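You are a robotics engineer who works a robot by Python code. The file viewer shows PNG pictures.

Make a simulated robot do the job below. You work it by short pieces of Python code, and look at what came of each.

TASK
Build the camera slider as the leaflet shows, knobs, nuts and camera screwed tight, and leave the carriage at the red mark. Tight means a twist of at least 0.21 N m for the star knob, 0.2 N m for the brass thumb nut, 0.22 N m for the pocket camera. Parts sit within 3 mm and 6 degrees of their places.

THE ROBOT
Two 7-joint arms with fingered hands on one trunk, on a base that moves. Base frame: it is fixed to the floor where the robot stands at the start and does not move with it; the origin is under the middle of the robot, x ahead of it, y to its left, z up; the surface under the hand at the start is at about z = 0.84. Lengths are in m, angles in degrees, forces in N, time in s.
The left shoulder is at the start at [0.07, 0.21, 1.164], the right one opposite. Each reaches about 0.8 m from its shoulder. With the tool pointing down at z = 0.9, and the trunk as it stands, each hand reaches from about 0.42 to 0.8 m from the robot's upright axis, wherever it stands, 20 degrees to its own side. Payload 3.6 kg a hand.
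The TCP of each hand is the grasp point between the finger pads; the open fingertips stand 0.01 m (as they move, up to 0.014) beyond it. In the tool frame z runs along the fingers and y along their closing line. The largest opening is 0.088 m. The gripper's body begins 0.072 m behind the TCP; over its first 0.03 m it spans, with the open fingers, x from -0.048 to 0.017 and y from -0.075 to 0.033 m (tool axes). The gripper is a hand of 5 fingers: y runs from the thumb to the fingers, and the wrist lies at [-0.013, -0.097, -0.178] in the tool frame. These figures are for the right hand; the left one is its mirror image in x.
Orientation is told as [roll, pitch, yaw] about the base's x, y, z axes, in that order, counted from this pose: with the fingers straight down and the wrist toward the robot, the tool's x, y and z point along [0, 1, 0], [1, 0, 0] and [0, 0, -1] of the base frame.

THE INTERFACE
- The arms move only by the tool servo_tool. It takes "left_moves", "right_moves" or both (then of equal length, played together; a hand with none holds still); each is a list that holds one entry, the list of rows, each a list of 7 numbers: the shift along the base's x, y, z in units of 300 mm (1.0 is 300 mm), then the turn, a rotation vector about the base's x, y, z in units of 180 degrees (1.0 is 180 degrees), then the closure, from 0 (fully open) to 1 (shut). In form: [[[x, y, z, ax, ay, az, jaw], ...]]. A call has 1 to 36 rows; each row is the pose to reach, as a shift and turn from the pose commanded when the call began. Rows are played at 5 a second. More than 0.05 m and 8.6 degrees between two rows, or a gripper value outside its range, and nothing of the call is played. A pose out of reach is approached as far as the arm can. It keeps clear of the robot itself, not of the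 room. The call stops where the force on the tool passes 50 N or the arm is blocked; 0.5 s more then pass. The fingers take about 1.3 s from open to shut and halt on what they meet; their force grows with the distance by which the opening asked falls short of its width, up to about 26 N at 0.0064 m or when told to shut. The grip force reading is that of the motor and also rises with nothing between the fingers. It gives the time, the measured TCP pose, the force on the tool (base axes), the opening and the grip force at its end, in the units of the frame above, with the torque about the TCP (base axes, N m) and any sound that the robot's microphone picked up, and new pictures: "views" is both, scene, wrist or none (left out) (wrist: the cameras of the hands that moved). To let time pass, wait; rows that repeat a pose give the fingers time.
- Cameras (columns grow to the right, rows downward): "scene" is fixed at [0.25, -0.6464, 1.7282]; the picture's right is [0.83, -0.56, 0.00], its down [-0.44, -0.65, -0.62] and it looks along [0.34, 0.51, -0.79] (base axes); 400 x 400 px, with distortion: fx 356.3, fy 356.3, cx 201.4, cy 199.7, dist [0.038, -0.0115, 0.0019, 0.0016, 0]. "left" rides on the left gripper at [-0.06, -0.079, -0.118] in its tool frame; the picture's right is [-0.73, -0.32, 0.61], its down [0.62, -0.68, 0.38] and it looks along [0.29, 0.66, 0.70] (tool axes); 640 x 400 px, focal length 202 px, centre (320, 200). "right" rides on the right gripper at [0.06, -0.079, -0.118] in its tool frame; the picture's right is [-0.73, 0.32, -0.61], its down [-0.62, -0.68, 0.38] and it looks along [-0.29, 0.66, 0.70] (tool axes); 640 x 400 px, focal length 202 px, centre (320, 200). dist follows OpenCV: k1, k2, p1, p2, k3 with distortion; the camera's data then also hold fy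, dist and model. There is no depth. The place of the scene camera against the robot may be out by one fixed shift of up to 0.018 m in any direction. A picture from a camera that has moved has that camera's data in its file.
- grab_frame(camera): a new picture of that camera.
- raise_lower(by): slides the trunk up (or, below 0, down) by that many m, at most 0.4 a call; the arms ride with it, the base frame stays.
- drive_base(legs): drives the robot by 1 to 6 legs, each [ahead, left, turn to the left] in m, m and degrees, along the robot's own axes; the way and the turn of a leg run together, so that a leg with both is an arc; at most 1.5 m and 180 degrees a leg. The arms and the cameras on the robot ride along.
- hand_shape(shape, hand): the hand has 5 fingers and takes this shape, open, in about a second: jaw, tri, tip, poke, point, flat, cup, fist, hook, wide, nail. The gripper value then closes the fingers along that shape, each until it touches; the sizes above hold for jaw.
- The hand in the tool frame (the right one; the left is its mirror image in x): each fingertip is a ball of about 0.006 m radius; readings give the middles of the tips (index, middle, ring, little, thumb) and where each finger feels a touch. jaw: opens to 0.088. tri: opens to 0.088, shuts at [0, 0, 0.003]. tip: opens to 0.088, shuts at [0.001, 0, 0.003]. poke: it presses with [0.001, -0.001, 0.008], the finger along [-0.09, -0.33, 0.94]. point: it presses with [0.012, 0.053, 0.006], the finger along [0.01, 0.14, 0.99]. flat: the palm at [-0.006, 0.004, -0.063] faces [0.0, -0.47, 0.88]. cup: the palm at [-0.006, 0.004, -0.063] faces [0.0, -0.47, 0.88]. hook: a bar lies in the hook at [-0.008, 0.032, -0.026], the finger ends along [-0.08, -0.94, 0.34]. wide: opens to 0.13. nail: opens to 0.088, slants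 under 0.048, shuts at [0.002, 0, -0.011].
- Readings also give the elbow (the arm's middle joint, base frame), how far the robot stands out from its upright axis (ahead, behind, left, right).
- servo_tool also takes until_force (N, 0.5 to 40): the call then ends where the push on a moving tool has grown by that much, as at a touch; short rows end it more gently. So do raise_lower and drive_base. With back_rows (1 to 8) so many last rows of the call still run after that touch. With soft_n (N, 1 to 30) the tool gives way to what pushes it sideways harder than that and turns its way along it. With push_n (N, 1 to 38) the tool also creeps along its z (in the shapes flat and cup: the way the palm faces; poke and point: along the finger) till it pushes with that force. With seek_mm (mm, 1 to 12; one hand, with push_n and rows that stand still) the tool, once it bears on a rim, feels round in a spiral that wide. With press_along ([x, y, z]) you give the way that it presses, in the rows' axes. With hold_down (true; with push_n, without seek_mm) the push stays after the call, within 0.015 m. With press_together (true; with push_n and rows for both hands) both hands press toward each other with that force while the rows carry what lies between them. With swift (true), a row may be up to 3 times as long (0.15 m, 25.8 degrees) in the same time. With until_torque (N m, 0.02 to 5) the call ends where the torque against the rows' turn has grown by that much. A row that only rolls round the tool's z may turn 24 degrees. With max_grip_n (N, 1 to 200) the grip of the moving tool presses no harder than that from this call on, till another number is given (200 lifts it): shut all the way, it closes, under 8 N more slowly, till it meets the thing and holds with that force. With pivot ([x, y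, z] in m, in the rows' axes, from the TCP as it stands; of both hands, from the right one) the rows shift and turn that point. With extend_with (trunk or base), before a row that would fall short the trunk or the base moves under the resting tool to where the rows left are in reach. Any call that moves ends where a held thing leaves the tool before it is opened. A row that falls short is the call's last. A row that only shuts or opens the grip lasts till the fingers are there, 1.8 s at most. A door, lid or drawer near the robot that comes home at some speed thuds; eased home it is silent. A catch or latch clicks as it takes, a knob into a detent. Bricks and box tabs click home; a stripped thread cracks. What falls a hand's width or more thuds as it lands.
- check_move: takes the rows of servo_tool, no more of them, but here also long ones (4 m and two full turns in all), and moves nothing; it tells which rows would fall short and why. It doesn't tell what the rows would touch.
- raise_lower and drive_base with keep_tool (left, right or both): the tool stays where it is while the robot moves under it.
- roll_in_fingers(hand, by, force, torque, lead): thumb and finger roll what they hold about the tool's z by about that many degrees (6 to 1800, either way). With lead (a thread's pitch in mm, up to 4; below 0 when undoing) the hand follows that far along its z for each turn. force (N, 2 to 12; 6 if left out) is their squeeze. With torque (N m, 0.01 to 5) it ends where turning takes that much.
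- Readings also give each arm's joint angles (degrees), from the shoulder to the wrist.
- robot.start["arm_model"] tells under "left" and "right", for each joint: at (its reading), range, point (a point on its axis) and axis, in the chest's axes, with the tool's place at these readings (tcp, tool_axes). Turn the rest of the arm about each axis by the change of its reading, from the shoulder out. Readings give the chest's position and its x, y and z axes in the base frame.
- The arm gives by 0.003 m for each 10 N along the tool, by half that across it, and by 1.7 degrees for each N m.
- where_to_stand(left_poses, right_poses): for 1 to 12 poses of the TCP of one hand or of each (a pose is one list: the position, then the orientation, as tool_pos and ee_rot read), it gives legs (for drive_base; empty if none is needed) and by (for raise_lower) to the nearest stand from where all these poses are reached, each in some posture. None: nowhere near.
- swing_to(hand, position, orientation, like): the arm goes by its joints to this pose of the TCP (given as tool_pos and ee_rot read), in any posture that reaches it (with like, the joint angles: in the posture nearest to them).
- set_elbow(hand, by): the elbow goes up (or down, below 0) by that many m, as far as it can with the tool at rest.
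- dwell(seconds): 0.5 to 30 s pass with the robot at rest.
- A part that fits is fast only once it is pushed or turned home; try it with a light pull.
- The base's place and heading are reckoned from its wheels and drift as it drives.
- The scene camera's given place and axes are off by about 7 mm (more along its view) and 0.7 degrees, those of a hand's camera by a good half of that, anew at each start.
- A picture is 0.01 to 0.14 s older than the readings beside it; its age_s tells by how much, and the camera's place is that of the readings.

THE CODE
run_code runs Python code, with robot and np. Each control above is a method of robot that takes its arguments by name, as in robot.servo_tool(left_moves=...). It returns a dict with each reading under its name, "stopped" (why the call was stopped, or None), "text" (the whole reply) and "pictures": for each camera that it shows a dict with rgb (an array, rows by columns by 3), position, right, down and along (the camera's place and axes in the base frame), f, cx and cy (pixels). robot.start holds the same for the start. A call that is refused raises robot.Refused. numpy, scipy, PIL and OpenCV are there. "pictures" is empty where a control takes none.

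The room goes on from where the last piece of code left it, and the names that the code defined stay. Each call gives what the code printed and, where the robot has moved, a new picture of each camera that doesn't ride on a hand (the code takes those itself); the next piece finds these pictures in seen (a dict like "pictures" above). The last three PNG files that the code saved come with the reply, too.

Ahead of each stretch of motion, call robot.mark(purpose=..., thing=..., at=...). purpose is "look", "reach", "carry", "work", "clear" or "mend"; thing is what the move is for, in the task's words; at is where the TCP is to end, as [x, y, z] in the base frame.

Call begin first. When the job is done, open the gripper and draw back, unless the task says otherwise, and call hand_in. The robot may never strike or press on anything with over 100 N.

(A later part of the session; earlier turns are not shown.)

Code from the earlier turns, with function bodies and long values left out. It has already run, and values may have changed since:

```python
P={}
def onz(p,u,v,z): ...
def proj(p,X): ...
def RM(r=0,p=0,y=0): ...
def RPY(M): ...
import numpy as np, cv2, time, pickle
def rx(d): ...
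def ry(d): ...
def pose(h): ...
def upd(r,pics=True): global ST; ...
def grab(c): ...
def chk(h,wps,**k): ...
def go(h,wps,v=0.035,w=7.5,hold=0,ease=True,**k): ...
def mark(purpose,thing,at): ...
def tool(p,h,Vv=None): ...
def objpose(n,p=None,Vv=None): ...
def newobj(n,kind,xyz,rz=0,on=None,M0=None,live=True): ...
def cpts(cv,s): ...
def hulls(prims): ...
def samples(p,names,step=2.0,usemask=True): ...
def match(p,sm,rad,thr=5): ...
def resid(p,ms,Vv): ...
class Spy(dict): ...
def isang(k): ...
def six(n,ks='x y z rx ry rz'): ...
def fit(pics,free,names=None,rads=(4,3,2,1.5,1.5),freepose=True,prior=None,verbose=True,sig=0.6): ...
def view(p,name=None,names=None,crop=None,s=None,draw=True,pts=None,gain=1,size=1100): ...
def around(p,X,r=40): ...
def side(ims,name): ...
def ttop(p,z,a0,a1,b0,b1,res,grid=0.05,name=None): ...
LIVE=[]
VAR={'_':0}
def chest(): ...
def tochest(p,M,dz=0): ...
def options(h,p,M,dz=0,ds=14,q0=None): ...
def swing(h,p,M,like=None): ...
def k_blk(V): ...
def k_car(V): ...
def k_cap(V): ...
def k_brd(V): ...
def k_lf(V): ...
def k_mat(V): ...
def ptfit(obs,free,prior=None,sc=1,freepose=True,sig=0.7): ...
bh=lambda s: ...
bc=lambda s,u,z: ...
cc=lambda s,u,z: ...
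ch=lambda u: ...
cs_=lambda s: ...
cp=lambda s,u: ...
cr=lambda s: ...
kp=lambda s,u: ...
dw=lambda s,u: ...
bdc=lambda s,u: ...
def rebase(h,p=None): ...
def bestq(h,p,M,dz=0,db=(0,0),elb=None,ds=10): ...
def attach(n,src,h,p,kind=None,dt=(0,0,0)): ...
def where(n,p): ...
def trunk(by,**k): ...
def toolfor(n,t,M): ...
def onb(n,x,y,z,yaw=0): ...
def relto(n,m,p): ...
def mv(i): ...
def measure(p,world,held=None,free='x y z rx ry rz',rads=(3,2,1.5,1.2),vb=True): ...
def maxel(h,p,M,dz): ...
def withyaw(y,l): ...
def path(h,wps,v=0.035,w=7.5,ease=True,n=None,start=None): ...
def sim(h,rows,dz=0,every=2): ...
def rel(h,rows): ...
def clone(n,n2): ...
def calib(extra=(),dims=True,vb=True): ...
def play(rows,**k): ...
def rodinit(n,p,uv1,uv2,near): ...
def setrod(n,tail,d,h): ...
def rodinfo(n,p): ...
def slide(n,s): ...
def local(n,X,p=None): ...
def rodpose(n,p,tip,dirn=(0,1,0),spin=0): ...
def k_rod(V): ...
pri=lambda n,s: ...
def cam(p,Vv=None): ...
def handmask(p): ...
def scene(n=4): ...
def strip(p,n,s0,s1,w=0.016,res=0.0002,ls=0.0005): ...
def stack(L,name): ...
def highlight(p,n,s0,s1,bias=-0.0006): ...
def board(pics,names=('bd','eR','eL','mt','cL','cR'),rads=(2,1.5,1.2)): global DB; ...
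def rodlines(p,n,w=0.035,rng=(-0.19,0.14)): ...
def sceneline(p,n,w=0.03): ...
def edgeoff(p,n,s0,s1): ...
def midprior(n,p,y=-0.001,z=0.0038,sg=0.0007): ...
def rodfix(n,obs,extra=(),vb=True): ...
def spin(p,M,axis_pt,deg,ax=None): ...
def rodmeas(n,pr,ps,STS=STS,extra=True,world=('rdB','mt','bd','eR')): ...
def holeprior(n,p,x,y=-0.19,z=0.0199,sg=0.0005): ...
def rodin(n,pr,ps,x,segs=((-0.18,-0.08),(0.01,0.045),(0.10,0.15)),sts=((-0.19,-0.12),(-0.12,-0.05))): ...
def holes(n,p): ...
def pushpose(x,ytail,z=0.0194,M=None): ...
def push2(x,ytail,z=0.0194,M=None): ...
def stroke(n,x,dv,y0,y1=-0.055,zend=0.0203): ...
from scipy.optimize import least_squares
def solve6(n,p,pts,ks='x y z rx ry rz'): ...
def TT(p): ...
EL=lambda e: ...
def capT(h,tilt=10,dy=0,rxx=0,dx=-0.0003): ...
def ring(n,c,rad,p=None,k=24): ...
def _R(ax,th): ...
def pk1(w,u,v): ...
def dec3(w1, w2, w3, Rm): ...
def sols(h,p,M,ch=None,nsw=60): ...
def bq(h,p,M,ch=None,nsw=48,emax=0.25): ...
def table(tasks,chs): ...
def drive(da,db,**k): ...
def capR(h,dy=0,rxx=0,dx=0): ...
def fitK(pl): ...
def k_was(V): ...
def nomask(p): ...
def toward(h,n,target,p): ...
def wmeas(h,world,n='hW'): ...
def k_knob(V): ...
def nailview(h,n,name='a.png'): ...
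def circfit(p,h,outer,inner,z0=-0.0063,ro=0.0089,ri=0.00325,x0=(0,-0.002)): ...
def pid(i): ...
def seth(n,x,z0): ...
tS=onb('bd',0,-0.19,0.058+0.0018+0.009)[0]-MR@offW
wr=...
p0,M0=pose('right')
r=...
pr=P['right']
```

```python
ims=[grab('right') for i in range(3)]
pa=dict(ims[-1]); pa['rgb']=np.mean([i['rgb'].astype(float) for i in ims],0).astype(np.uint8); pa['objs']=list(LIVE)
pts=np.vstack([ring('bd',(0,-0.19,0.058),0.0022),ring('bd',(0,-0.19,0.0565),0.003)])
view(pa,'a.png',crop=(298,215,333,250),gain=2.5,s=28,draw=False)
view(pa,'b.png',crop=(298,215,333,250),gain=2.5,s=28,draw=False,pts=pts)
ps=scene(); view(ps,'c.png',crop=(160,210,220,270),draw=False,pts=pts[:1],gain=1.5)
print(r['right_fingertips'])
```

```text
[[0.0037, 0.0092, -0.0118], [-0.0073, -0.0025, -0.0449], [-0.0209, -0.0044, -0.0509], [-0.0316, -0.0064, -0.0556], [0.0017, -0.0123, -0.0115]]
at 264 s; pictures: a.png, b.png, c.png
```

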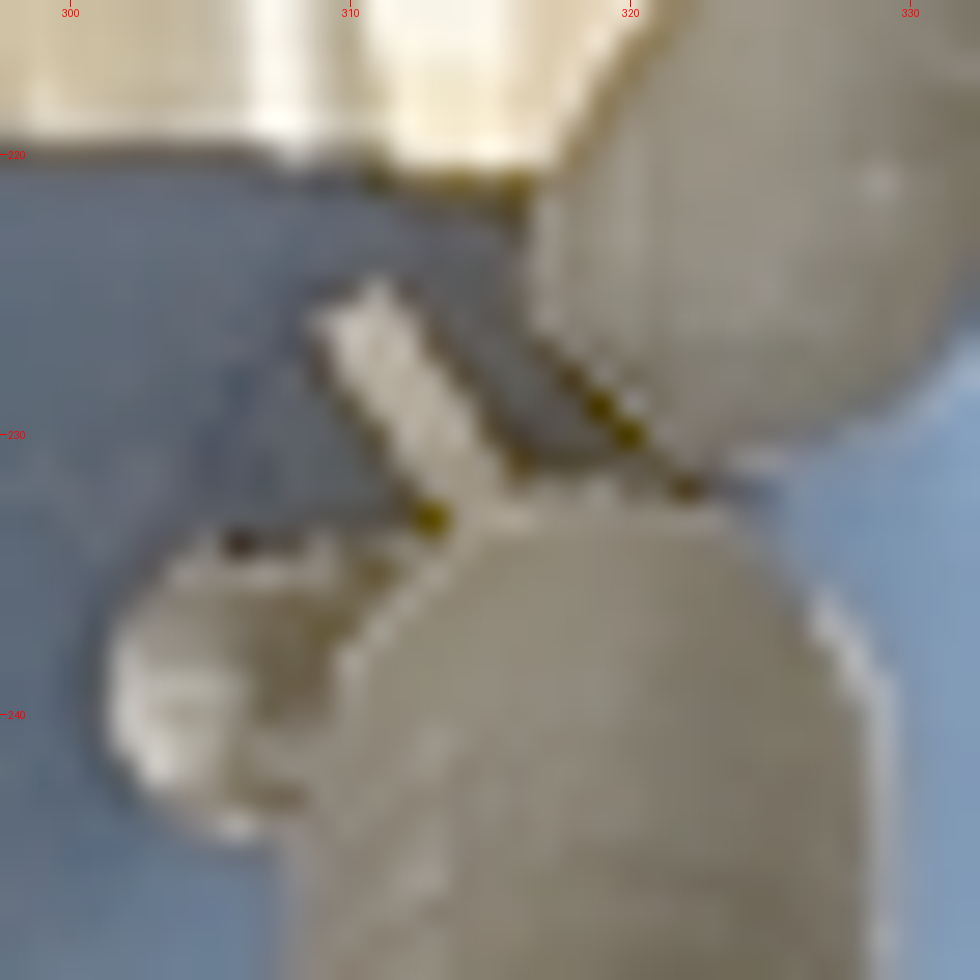

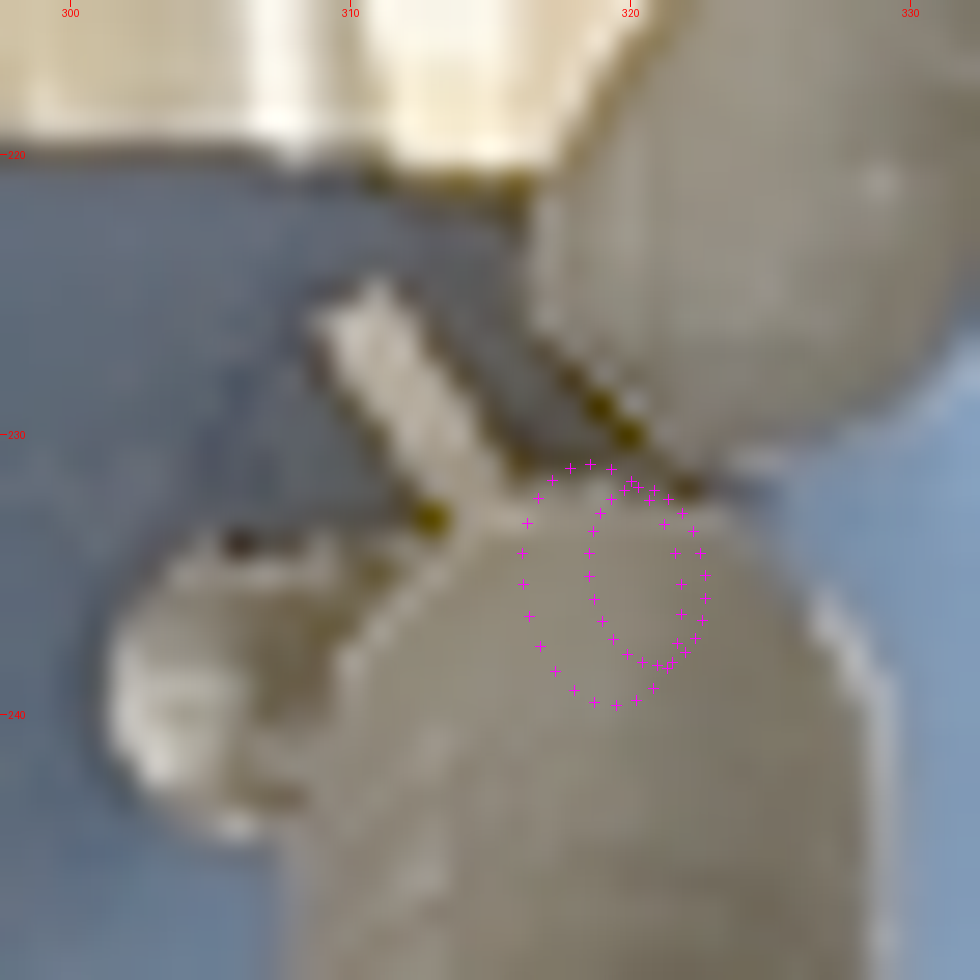

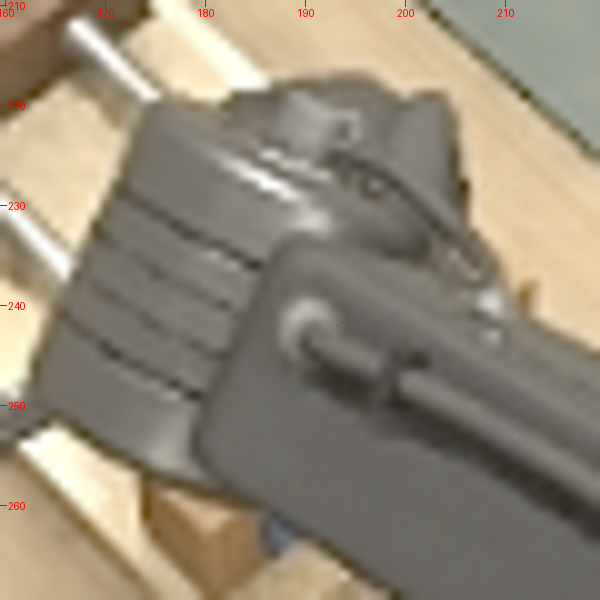

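```python
r=robot.dwell(seconds=0.5); upd(r)
print(r['right_grip_width'],r['right_finger_force'],r['right_fingertips'],r.get('right_touch'),r['right_mean force'])
pr=grab('right'); pr['objs']=list(LIVE)
measure(pr,['bd','eR','mt','cc'],vb=False)
t,M=tool(pr,'right')
for nm,x in zip(('index','thumb'),np.array(r['right_fingertips'])[[0,4]]): print(nm,np.round((local('bd',t+M@x)-[0,-0.19,0])*1000,1))
for x in (r.get('right_touch') or []):
    if x: print('touch',np.round((local('bd',t+M@np.array(x))-[0,-0.19,0])*1000,1))
print('stud top in tool',np.round(M.T@(onb('bd',-0.0003,-0.1903,0.058)[0]-t)*1000,1))
view(pr,'a.png',crop=(298,215,333,250),gain=2.5,s=28,draw=False);
```

```text
0.0031 0.1 [[0.0034, 0.0057, -0.0122], [-0.0073, -0.0025, -0.0449], [-0.0209, -0.0044, -0.0509], [-0.0316, -0.0064, -0.0556], [0.0023, -0.0083, -0.0121]] None [-0.66, -0.46, 0.46]
index [ 1.   8.8 61.9]
thumb [-6.7 -3.  62. ]
stud top in tool [-0.2 -2.3 -7.4]
at 264 s; pictures: scene, a.png
```

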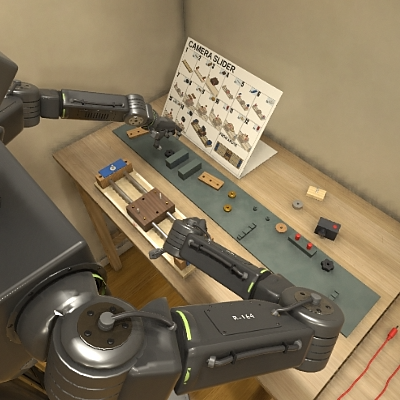

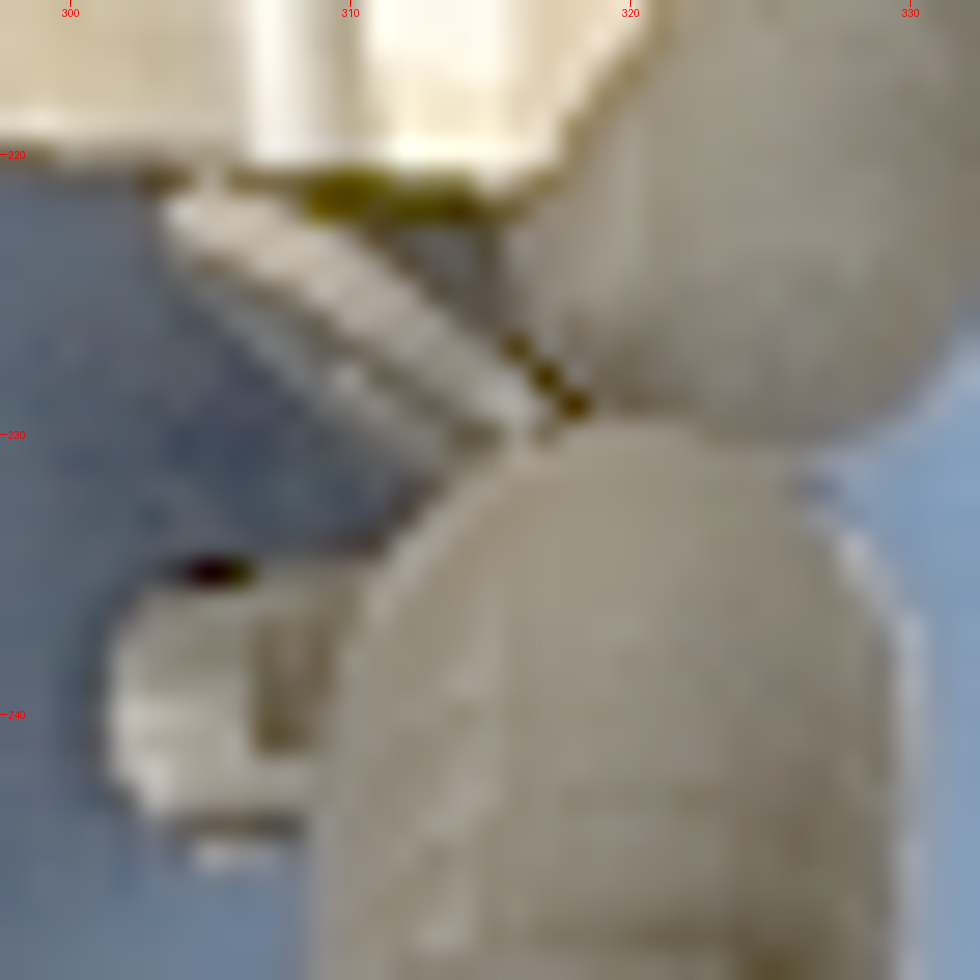

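```python
c=cam(pr); zb=objpose('bd')[0][2]
for uv in ((303.7,222),(305,221.5)):
    for z in (0.043,0.045,0.048): print(uv,z,np.round((local('bd',onz(c,*uv,zb+z))-[0,-0.19,0])*1000,1))
print('cam',np.round((local('bd',c['position'])-[0,-0.19,0])*1000,1))
pl=grab('left'); pl['objs']=list(LIVE)
print(proj(cam(pl),np.array([onb('bd',0,-0.19,0.05)[0]])))
ims=[grab('right') for i in range(4)]
pa=dict(ims[-1]); pa['rgb']=np.mean([i['rgb'].astype(float) for i in ims],0).astype(np.uint8); pa['objs']=list(LIVE)
view(pa,'a.png',crop=(290,205,340,255),gain=2.2,s=20,draw=False);
print(ims[-1]['t'])
```

```text
(303.7, 222) 0.043 [ 0.3 13.  43. ]
(303.7, 222) 0.045 [-1.7 12.5 45. ]
(303.7, 222) 0.048 [-4.7 11.8 48. ]
(305, 221.5) 0.043 [ 1.7 13.4 43. ]
(305, 221.5) 0.045 [-0.3 12.9 45. ]
(305, 221.5) 0.048 [-3.4 12.2 48. ]
cam [-107.   -11.4  149.8]
[[-10000. -10000.]]
264.4
at 265 s; pictures: a.png
```

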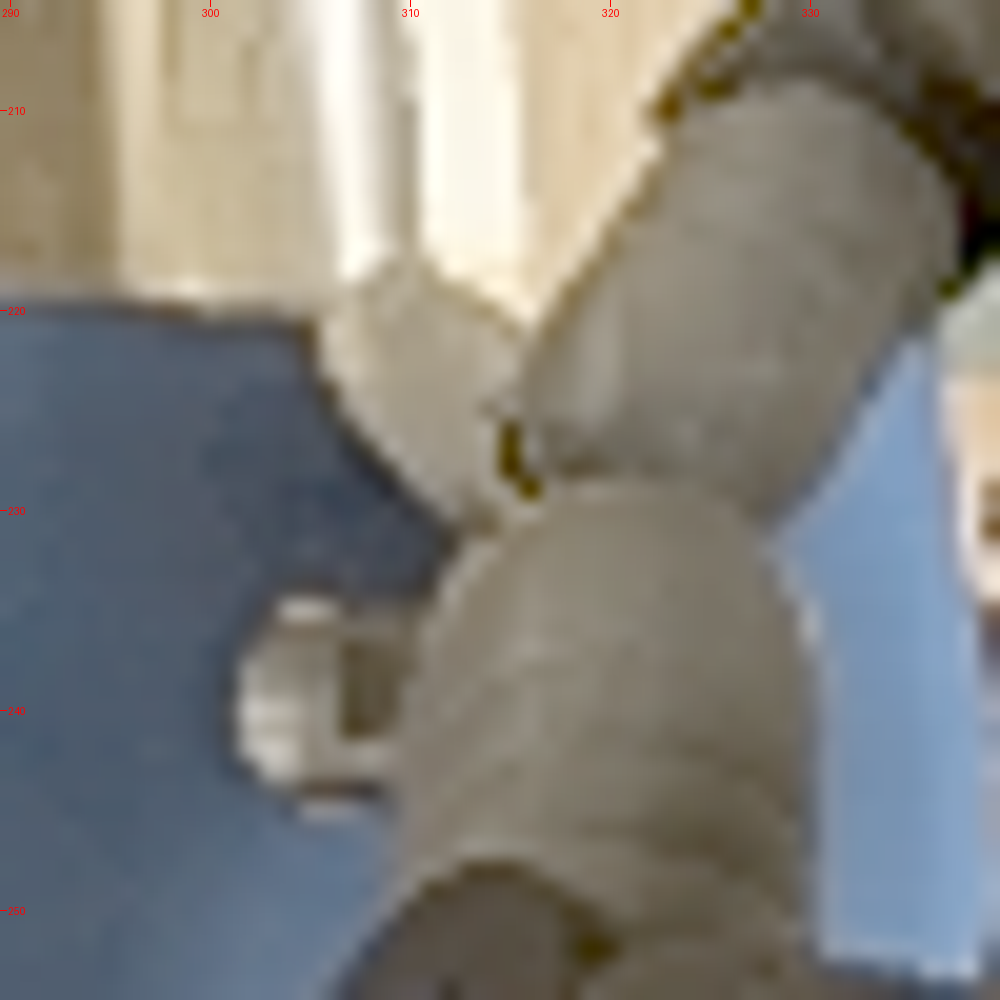

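```python
r=robot.dwell(seconds=1.0); upd(r)
print(r.get('sound'), [k for k in r.keys() if 'sound' in k or 'heard' in k])
pr=grab('right'); pr['objs']=list(LIVE)
view(pr,'a.png',draw=False,gain=1.3); view(pr,'b.png',crop=(270,180,360,270),gain=2,draw=False);
```

```text
None []
at 266 s; pictures: scene, a.png, b.png
```

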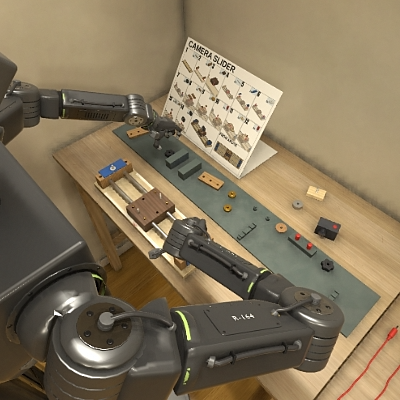

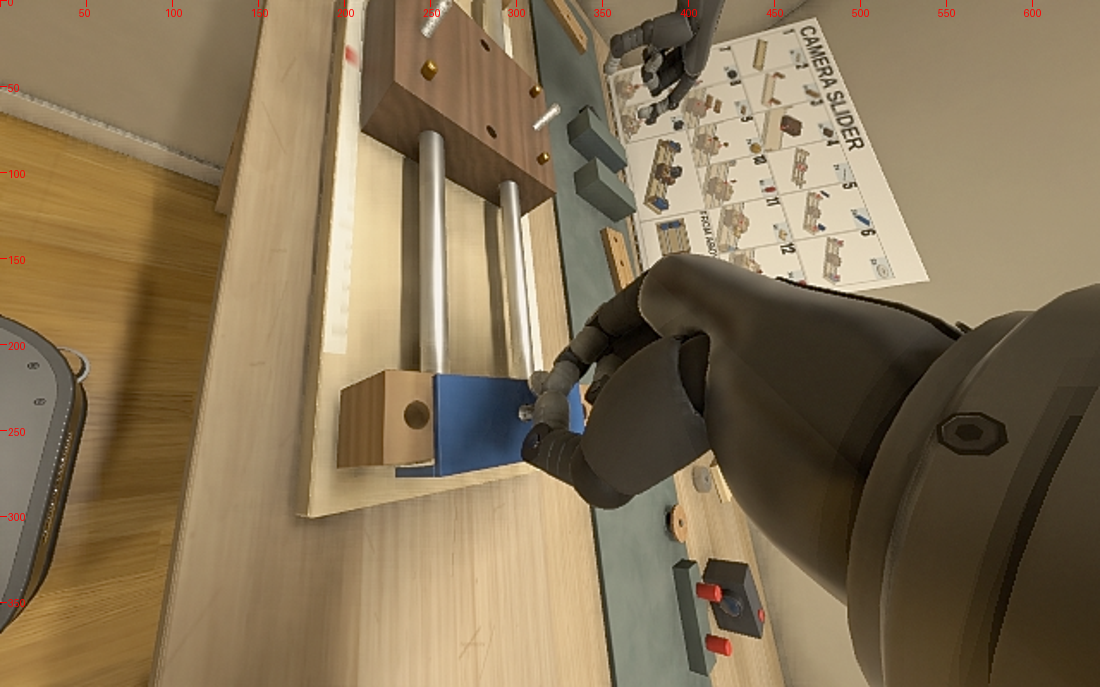

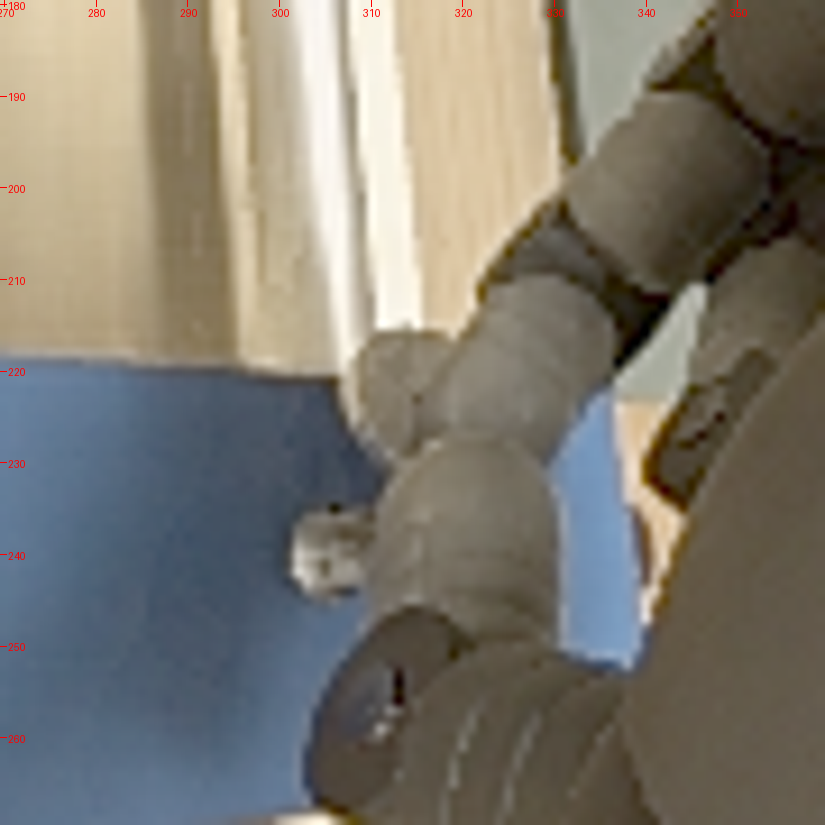

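```python
ims=[grab('right') for i in range(4)]
print([i['t'] for i in ims], r.get('right_touch'), r['right_fingertips'])
pa=dict(ims[-1]); pa['rgb']=np.mean([i['rgb'].astype(float) for i in ims],0).astype(np.uint8); pa['objs']=list(LIVE)
view(pa,'a.png',crop=(298,208,333,243),gain=1.6,s=28,draw=False);
```

```text
[265.6, 265.6, 265.6, 265.6] None [[0.0027, 0.0038, -0.0102], [-0.0073, -0.0025, -0.0449], [-0.0209, -0.0044, -0.0509], [-0.0306, -0.0054, -0.0554], [0.0019, -0.0062, -0.0117]]
at 266 s; pictures: a.png
```

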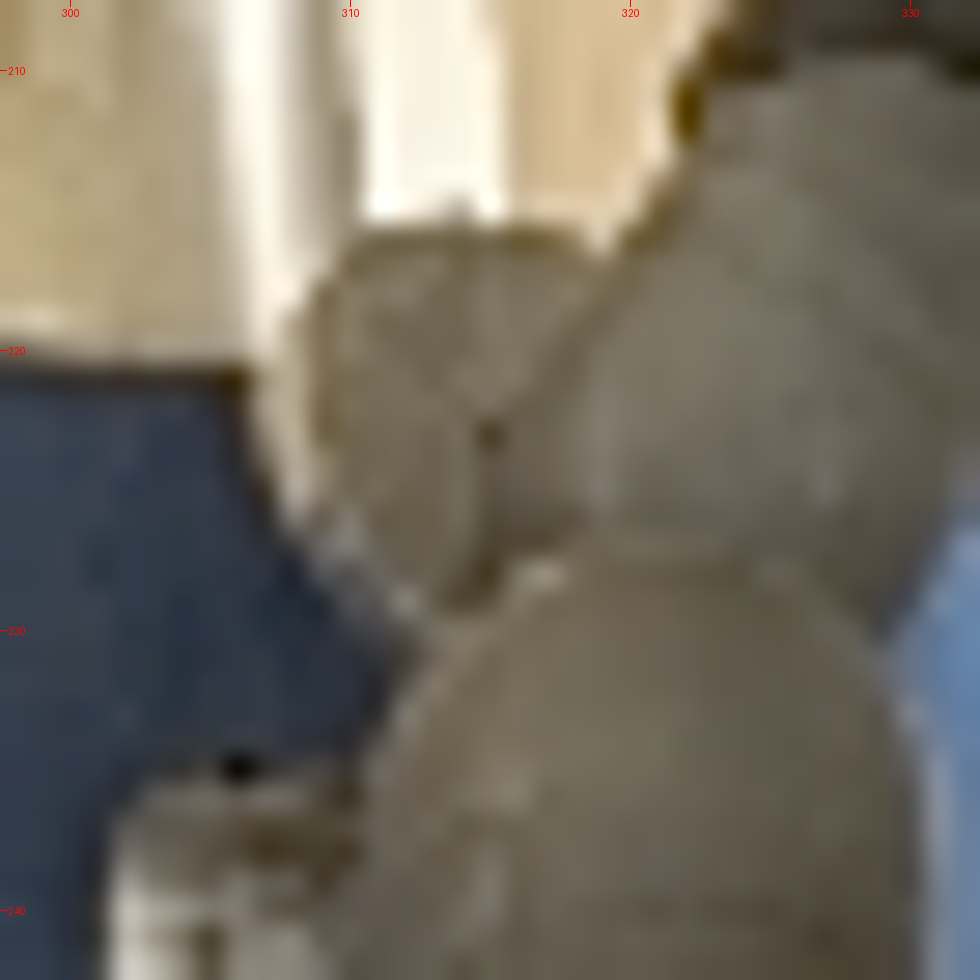

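```python
c=cam(pr); tb,Mb=objpose('bd'); O=tb+Mb@np.array([0,-0.19,0])
def rayd(c,u,v): return np.array(c['along'])+np.array(c['right'])*(u-c['cx'])/c['f']+np.array(c['down'])*(v-c['cy'])/c['f']
outer=[(309.2,222),(310,217.5),(313.5,215.5),(318,215.9),(310.3,226),(312.3,229.2)]; inner=[(314.7,223.3)]
def f(x):
    cen=O+np.array(x[:3])*1e-3; N=(rx(x[3])@ry(x[4]))[:,2]; out=[]
    for pts,rad in ((outer,0.0089),(inner,0.00325)):
        for u,v in pts:
            o=np.array(c['position']); d=rayd(c,u,v); X=o+d*((cen-o)@N)/(d@N); out.append((np.linalg.norm(X-cen)-rad)*1000)
    low=x[2]-8.9*np.sqrt(1-N[2]**2)-1.8*N[2]
    return np.r_[out,(low-42.9)]
for x0 in ([5,10,48,-30,0],[5,10,48,0,0],[5,10,48,20,-40],[5,10,48,-40,-40]):
    s=least_squares(f,x0); print(np.round(s.x,1),np.round(s.fun,2),np.round((rx(s.x[3])@ry(s.x[4]))[:,2],2))
t,M=tool(pr,'right')
for nm,x in zip(('index','thumb'),np.array(r['right_fingertips'])[[0,4]]): print(nm,np.round((local('bd',t+M@(x+[0,0,-0.0015]))-[0,-0.19,0])*1000,1))
```

```text
[ 11.6  10.5  47.7 -19.9  -5.2] [-0.07 -0.07 -0.24  0.16 -0.01 -0.09  0.34 -0.02] [-0.09  0.34  0.94]
[ 11.6  10.5  47.7 -19.9  -5.2] [-0.07 -0.07 -0.24  0.16 -0.01 -0.09  0.34 -0.02] [-0.09  0.34  0.94]
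[ 11.6  10.5  47.7 -19.9  -5.2] [-0.07 -0.07 -0.24  0.16 -0.01 -0.09  0.34 -0.02] [-0.09  0.34  0.94]
[ 11.6  10.5  47.7 -19.9  -5.2] [-0.07 -0.07 -0.24  0.16 -0.01 -0.09  0.34 -0.02] [-0.09  0.34  0.94]
index [ 0.2  6.8 62.1]
thumb [-5.6 -1.4 63.7]
at 266 s; pictures: none, as the robot has not moved
```

```python
def f2(x): return f([x[0],x[1],44.7,0,0])[:-1]
s=least_squares(f2,[14,11]); print(np.round(s.x,1),np.round(s.fun,2))
LIVE.remove('hW'); newobj('w2','was',(s.x[0]*1e-3,-0.19+s.x[1]*1e-3,0.0447),on='bd')
pa['objs']=list(LIVE)
view(pa,'a.png',crop=(298,208,333,243),gain=1.6,s=28,draw=False,pts=np.vstack([ring('w2',(0,0,0),0.0089,k=40),ring('w2',(0,0,0),0.00325,k=12),ring('w2',(0,0,-0.0018),0.0089,k=40)]));
```

```text
[14.  10.9] [ 0.67  0.9  -0.46 -1.07 -0.32 -1.47  0.22]
at 266 s; pictures: a.png
```

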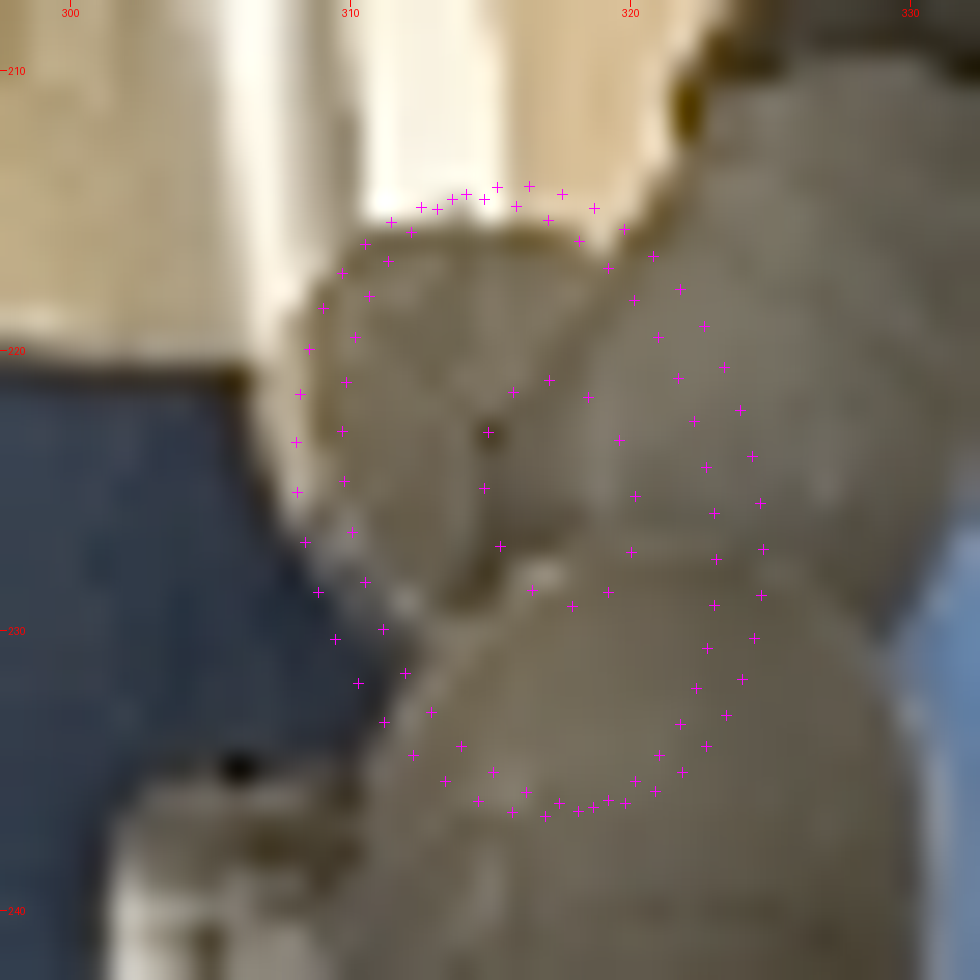

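```python
mark('mend','washer',pose('right')[0]+[0,0,0.004])
p0,M0=pose('right')
r=play({'right':[(p0+[0,0,z],M0,1) for z in (0.001,0.002,0.003,0.0045)]},views='wrist')
ims=[grab('right') for i in range(3)]
print([i['t'] for i in ims], r.get('right_touch'))
pr=ims[-1]; pr['objs']=list(LIVE); measure(pr,['bd','eR','mt','cc'],vb=False)
view(pr,'a.png',crop=(285,200,345,260),gain=1.6,s=16,draw=False);
```

```text
right t 266.8 rd [ 0.4671 -0.3035  0.9187] [-11.8   0.   52.3] cmd [ 0.4672 -0.3052  0.9177] [-11.8   0.   52.3] F [ 0.5  0.9 -0.8] T [0.02 0.01 0.01] w 0.0 ff 2.4 q [64, 30, -106, 118, 18, -61, 54] elb [ 0.39 -0.65  1.18]
[266.8, 266.8, 266.8] None
at 267 s; pictures: scene, a.png
```

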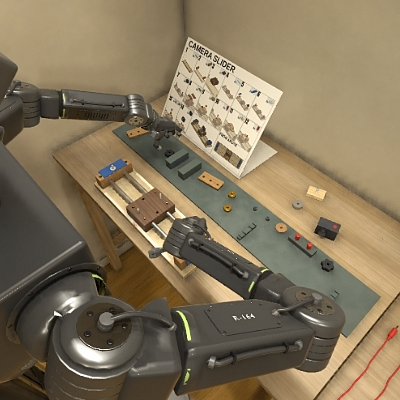

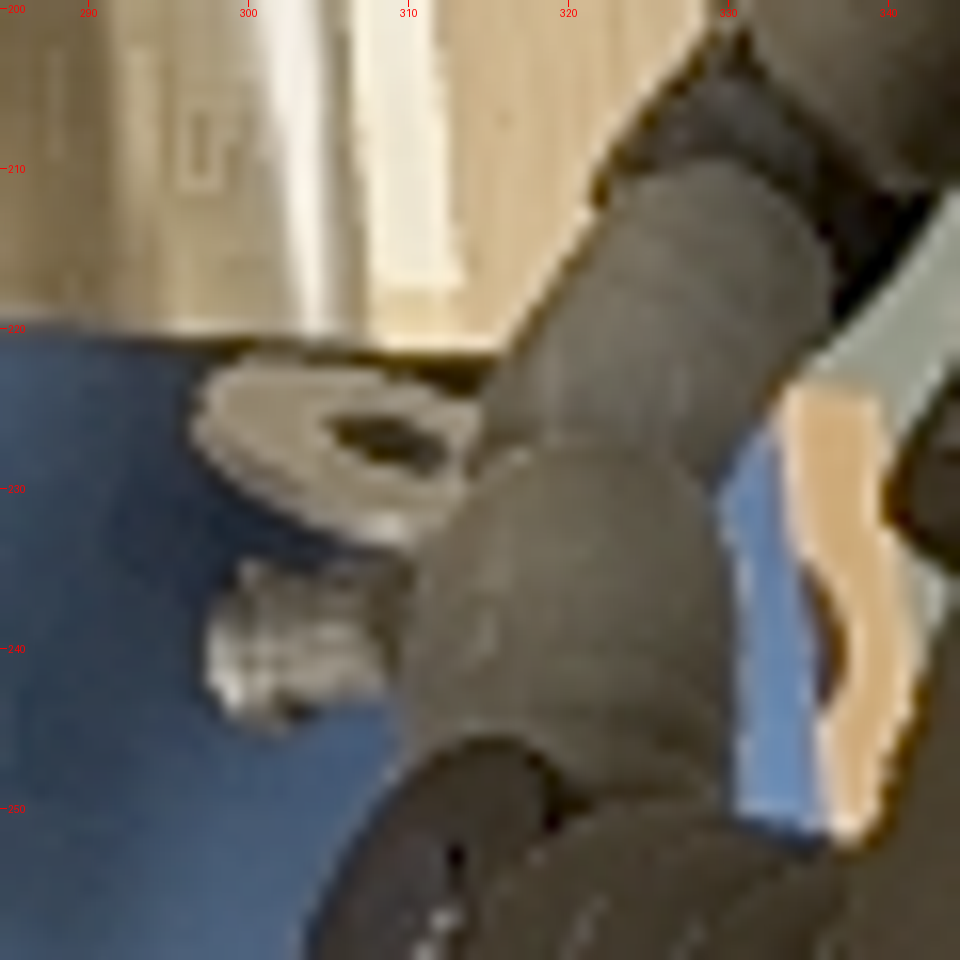

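```python
c=cam(pr)
outer=[(297.6,225),(299.3,222.2),(303,221.8),(308,222.8),(313,224.7),(300.3,228.7),(304.3,231),(309,232.4)]; inner=[(304.7,226.3),(312.6,228),(308.5,225.2),(308.7,229.2)]
for x0 in ([3,8,52,70,-30],[3,8,52,-30,-20],[3,8,52,100,0],[3,8,52,-60,-60]):
    s=least_squares(f,x0); N=(rx(s.x[3])@ry(s.x[4]))[:,2]; print(np.round(s.x,1),np.round(s.fun,2),np.round(N,2))
t,M=tool(pr,'right')
for nm,x in zip(('index','thumb'),np.array(r['right_fingertips'])[[0,4]]): print(nm,np.round((local('bd',t+M@(x+[0,0,-0.0015]))-[0,-0.19,0])*1000,1))
```

```text
[  0.7   7.5  51.6  95.1 -26.1] [-0.34 -0.03 -0.01 -0.48 -0.8   0.19  0.44  0.03 -0.15  0.09  1.26 -0.5  -0.03] [-0.44 -0.89 -0.08]
[  1.4   7.9  51.  -52.1  -4.8] [-0.27 -0.07  0.05 -0.25 -0.38  0.23  0.29 -0.22 -0.15 -0.02  0.83  0.06 -0.02] [-0.08  0.79  0.61]
[-109.8   -9.1  132.    97.8    1.5] [13.47 13.68 13.71 13.67 13.54 12.58  9.58 18.65 18.97 18.57 19.13 17.91 80.57] [ 0.03 -0.99 -0.14]
[  1.4   7.9  51.  -52.1  -4.8] [-0.27 -0.07  0.05 -0.25 -0.38  0.23  0.29 -0.22 -0.15 -0.02  0.83  0.06 -0.02] [-0.08  0.79  0.61]
index [ 0.1  6.2 66.4]
thumb [-5.7 -1.9 68. ]
at 267 s; pictures: none, as the robot has not moved
```

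```python
pA=pr
rebase('right',pr)
p0,M0=pose('right')
MA=RM(0,0,4)
cen=onb('bd',0.0014,-0.19+0.0079,0.051)[0]
tA=cen-MA@np.array([-0.001,-0.0015,-0.005])
wr=[(p0+[0,0,0.010],M0,0.85),(tA+[0,0,0.022],MA,0.66)]
print(bq('right',tA,MA)); print(chk('right',wr+[(tA,MA,0.66)]))
```

```text
rebase right [ 0.6 -1.1 -0.8] [ 0.1  -0.11 -0.2 ]
(9, [88, 4, -134, 113, 32, -71, 132], [0.45, -0.52, 1.28])
every row is in reach
right fingertips at the last pose, as now bent (base frame): [[0.51, -0.222, 0.919], [0.506, -0.233, 0.953], [0.507, -0.247, 0.959], [0.508, -0.256, 0.964], [0.501, -0.225, 0.92]]
at 267 s; pictures: scene
```

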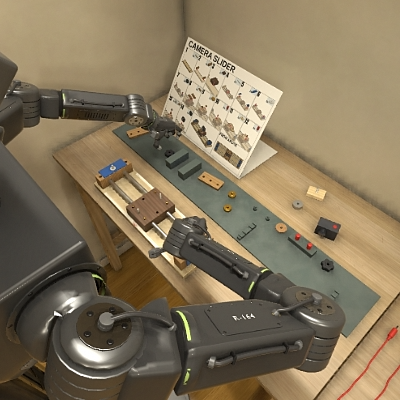

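```python
mark('mend','washer',tA)
r=go('right',wr,v=0.02,views='wrist')
ims=[grab('right') for i in range(3)]
pr=ims[-1]; pr['rgb']=np.mean([i['rgb'].astype(float) for i in ims],0).astype(np.uint8); pr['objs']=[n for n in LIVE if n!='w2']
for k,v in zip(six('kR'),(0,-0.1908,0.0429,0,0,0)): VAR[k]=v
measure(pr,['bd','eR','mt','kR'])
view(pr,'a.png'); view(pr,'b.png',crop=(280,215,340,275),gain=1.5,s=16);
```

```text
right t 270.0 rd [ 0.4682 -0.2969  0.9303] [-0.   0.1  4. ] cmd [ 0.4689 -0.2976  0.9294] [0. 0. 4.] F [0.  0.2 0. ] T [ 0.01 -0.    0.  ] w 0.0293 ff 0.0 q [78, 14, -119, 116, 28, -81, 116] elb [ 0.44 -0.58  1.23]
175/bd:79,0.62 175/eR:234,0.15 175/kR:97,0.53 175/mt:67,0.05
  r79 x 0.64(0.06) y -0.69(0.12) z 0.51(0.23) rx 0.04(0.07) ry -0.01(0.05) rz 0.01(0.06)
at 270 s; pictures: scene, a.png, b.png
```

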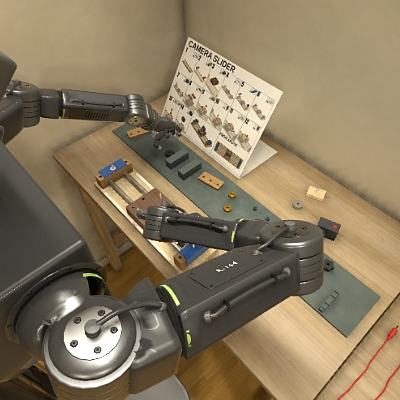

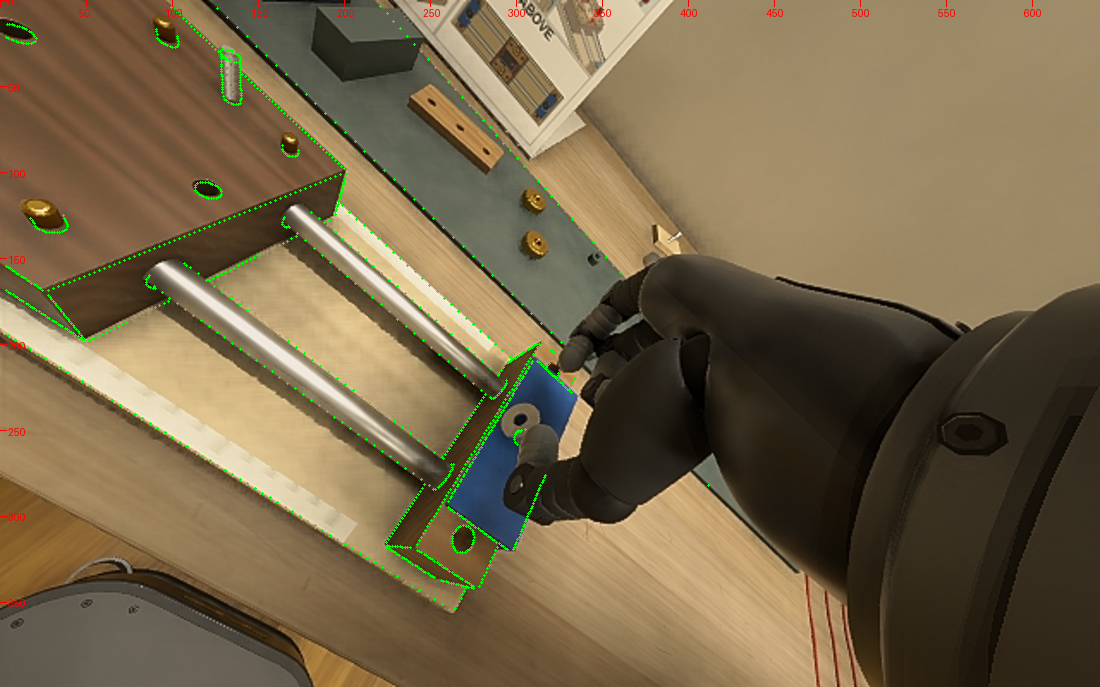

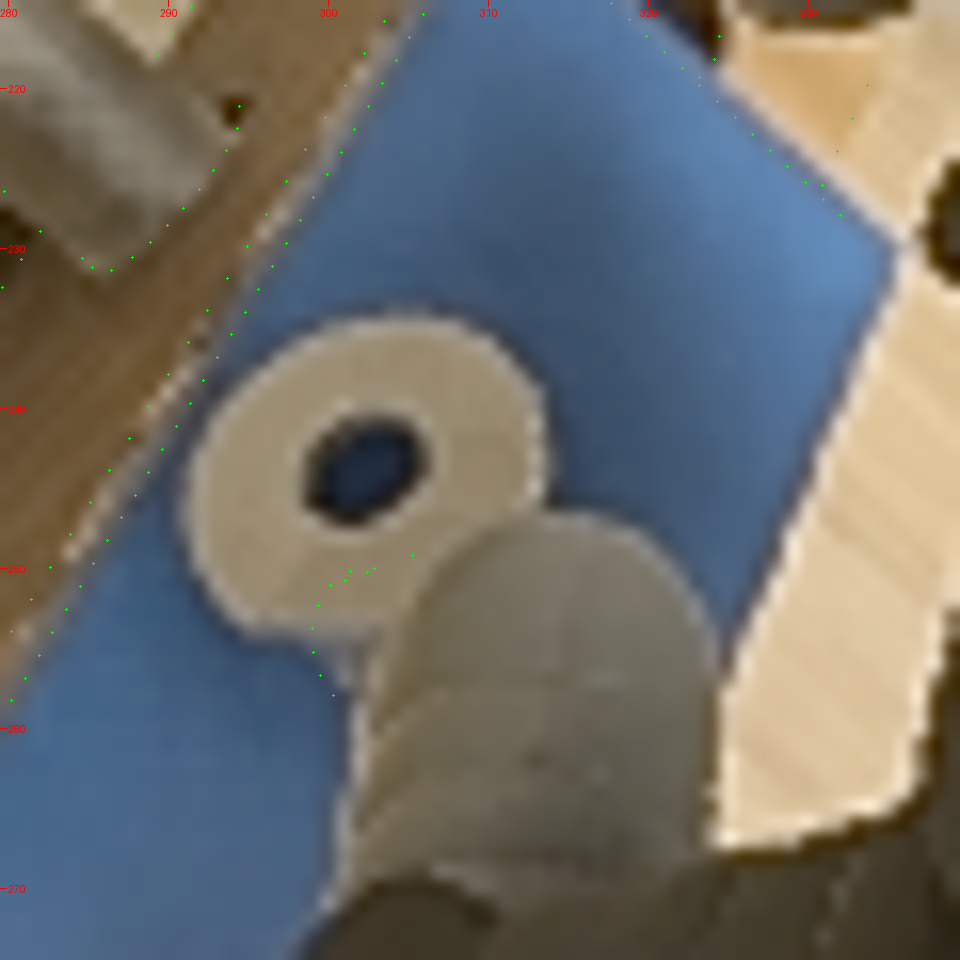

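```python
for k,v in zip(six('w2'),(0.0014,-0.19+0.0079,0.051,-52,-5,0)): VAR[k]=v
pr['objs']=list(LIVE); pA['objs']=list(LIVE)
fit([pr,pA],six('w2','x y z rx ry'),names=['w2'],rads=(1.5,1.2,1.0),freepose=False)
t,M=objpose('w2'); print(np.round((local('bd',t)-[0,-0.19,0])*1000,2),np.round(M[:,2],2))
view(pr,'a.png',crop=(280,215,340,275),gain=1.5,s=16);view(pA,'b.png',crop=(285,200,345,260),gain=1.5,s=16);
print(r['right_fingertips'])
```

```text
175/w2:48,0.19 171/w2:32,0.14
  w2 x 2.04(0.23) y -182.07(0.10) z 51.29(0.27) rx -55.56(1.41) ry -5.72(1.51)
[ 2.04  7.93 51.29] [-0.09  0.82  0.56]
[[0.0024, 0.021, -0.0104], [-0.0071, -0.0037, -0.0387], [-0.0213, -0.0067, -0.0473], [-0.0306, -0.0071, -0.0522], [0.0014, -0.021, -0.0119]]
at 270 s; pictures: a.png, b.png
```

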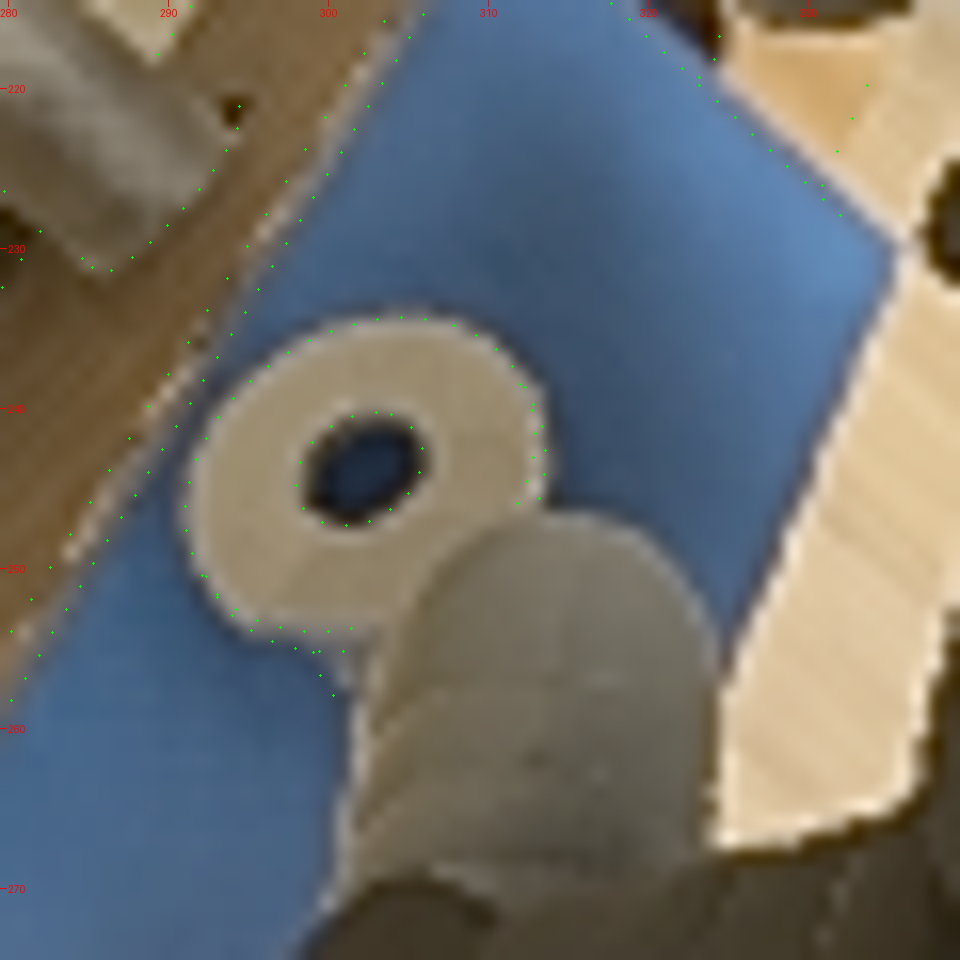

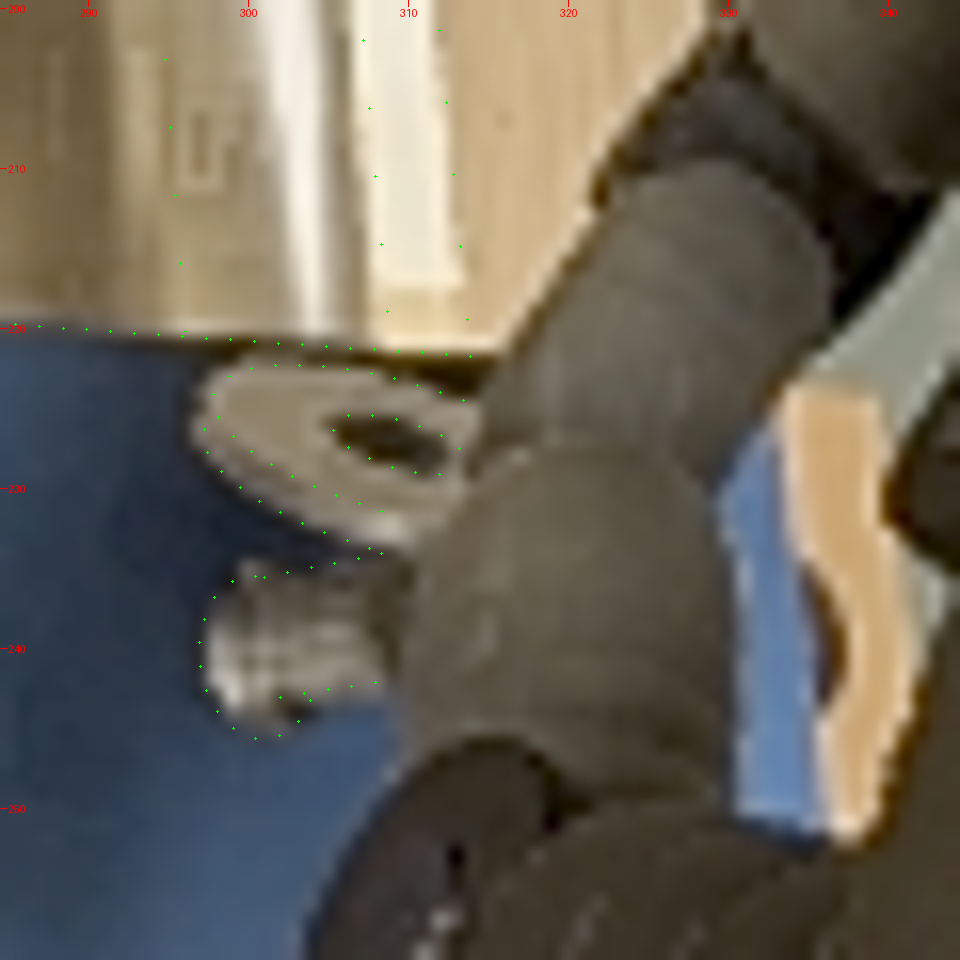

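```python
rebase('right',pr)
MA=RM(0,0,6)
cenW=t-0.0009*M[:,2]
tA=cenW-MA@np.array([-0.001,-0.0014,-0.0058])
r=go('right',[(tA+[0,0,0.008],MA,0.66),(tA+[0,0,0.001],MA,0.66)],v=0.007,until_force=2,views='wrist')
pr=P['right']; pr['objs']=list(LIVE)
measure(pr,['bd','eR','mt','w2'])
tt,Mt=tool(pr,'right'); print('washer mid in tool',np.round(Mt.T@(cenW-tt)*1000,2),RPY(Mt))
view(pr,'a.png',crop=(285,200,355,270),gain=1.5,s=14);
```

```text
rebase right [-0.3 -0.2  0.4] [-0.01  0.16 -0.32]
right t 271.5 rd [ 0.4697 -0.2966  0.9088] [0.1 0.  6.5] cmd [ 0.4695 -0.2982  0.9074] [0. 0. 6.] F [ 0.2 -0.1  0. ] T [ 0.02 -0.02  0.  ] w 0.0293 ff 0.0 q [79, 13, -124, 114, 26, -76, 119] elb [ 0.44 -0.57  1.23]
176/bd:74,0.25 176/eR:237,0.18 176/mt:62,0.05 176/w2:34,0.18
  r80 x 0.16(0.05) y 0.28(0.09) z -0.16(0.16) rx 0.01(0.07) ry -0.05(0.05) rz 0.04(0.05)
washer mid in tool [-2.31 -1.35 -3.88] [0.14505482 0.00630176 6.27386042]
at 272 s; pictures: scene, a.png
```

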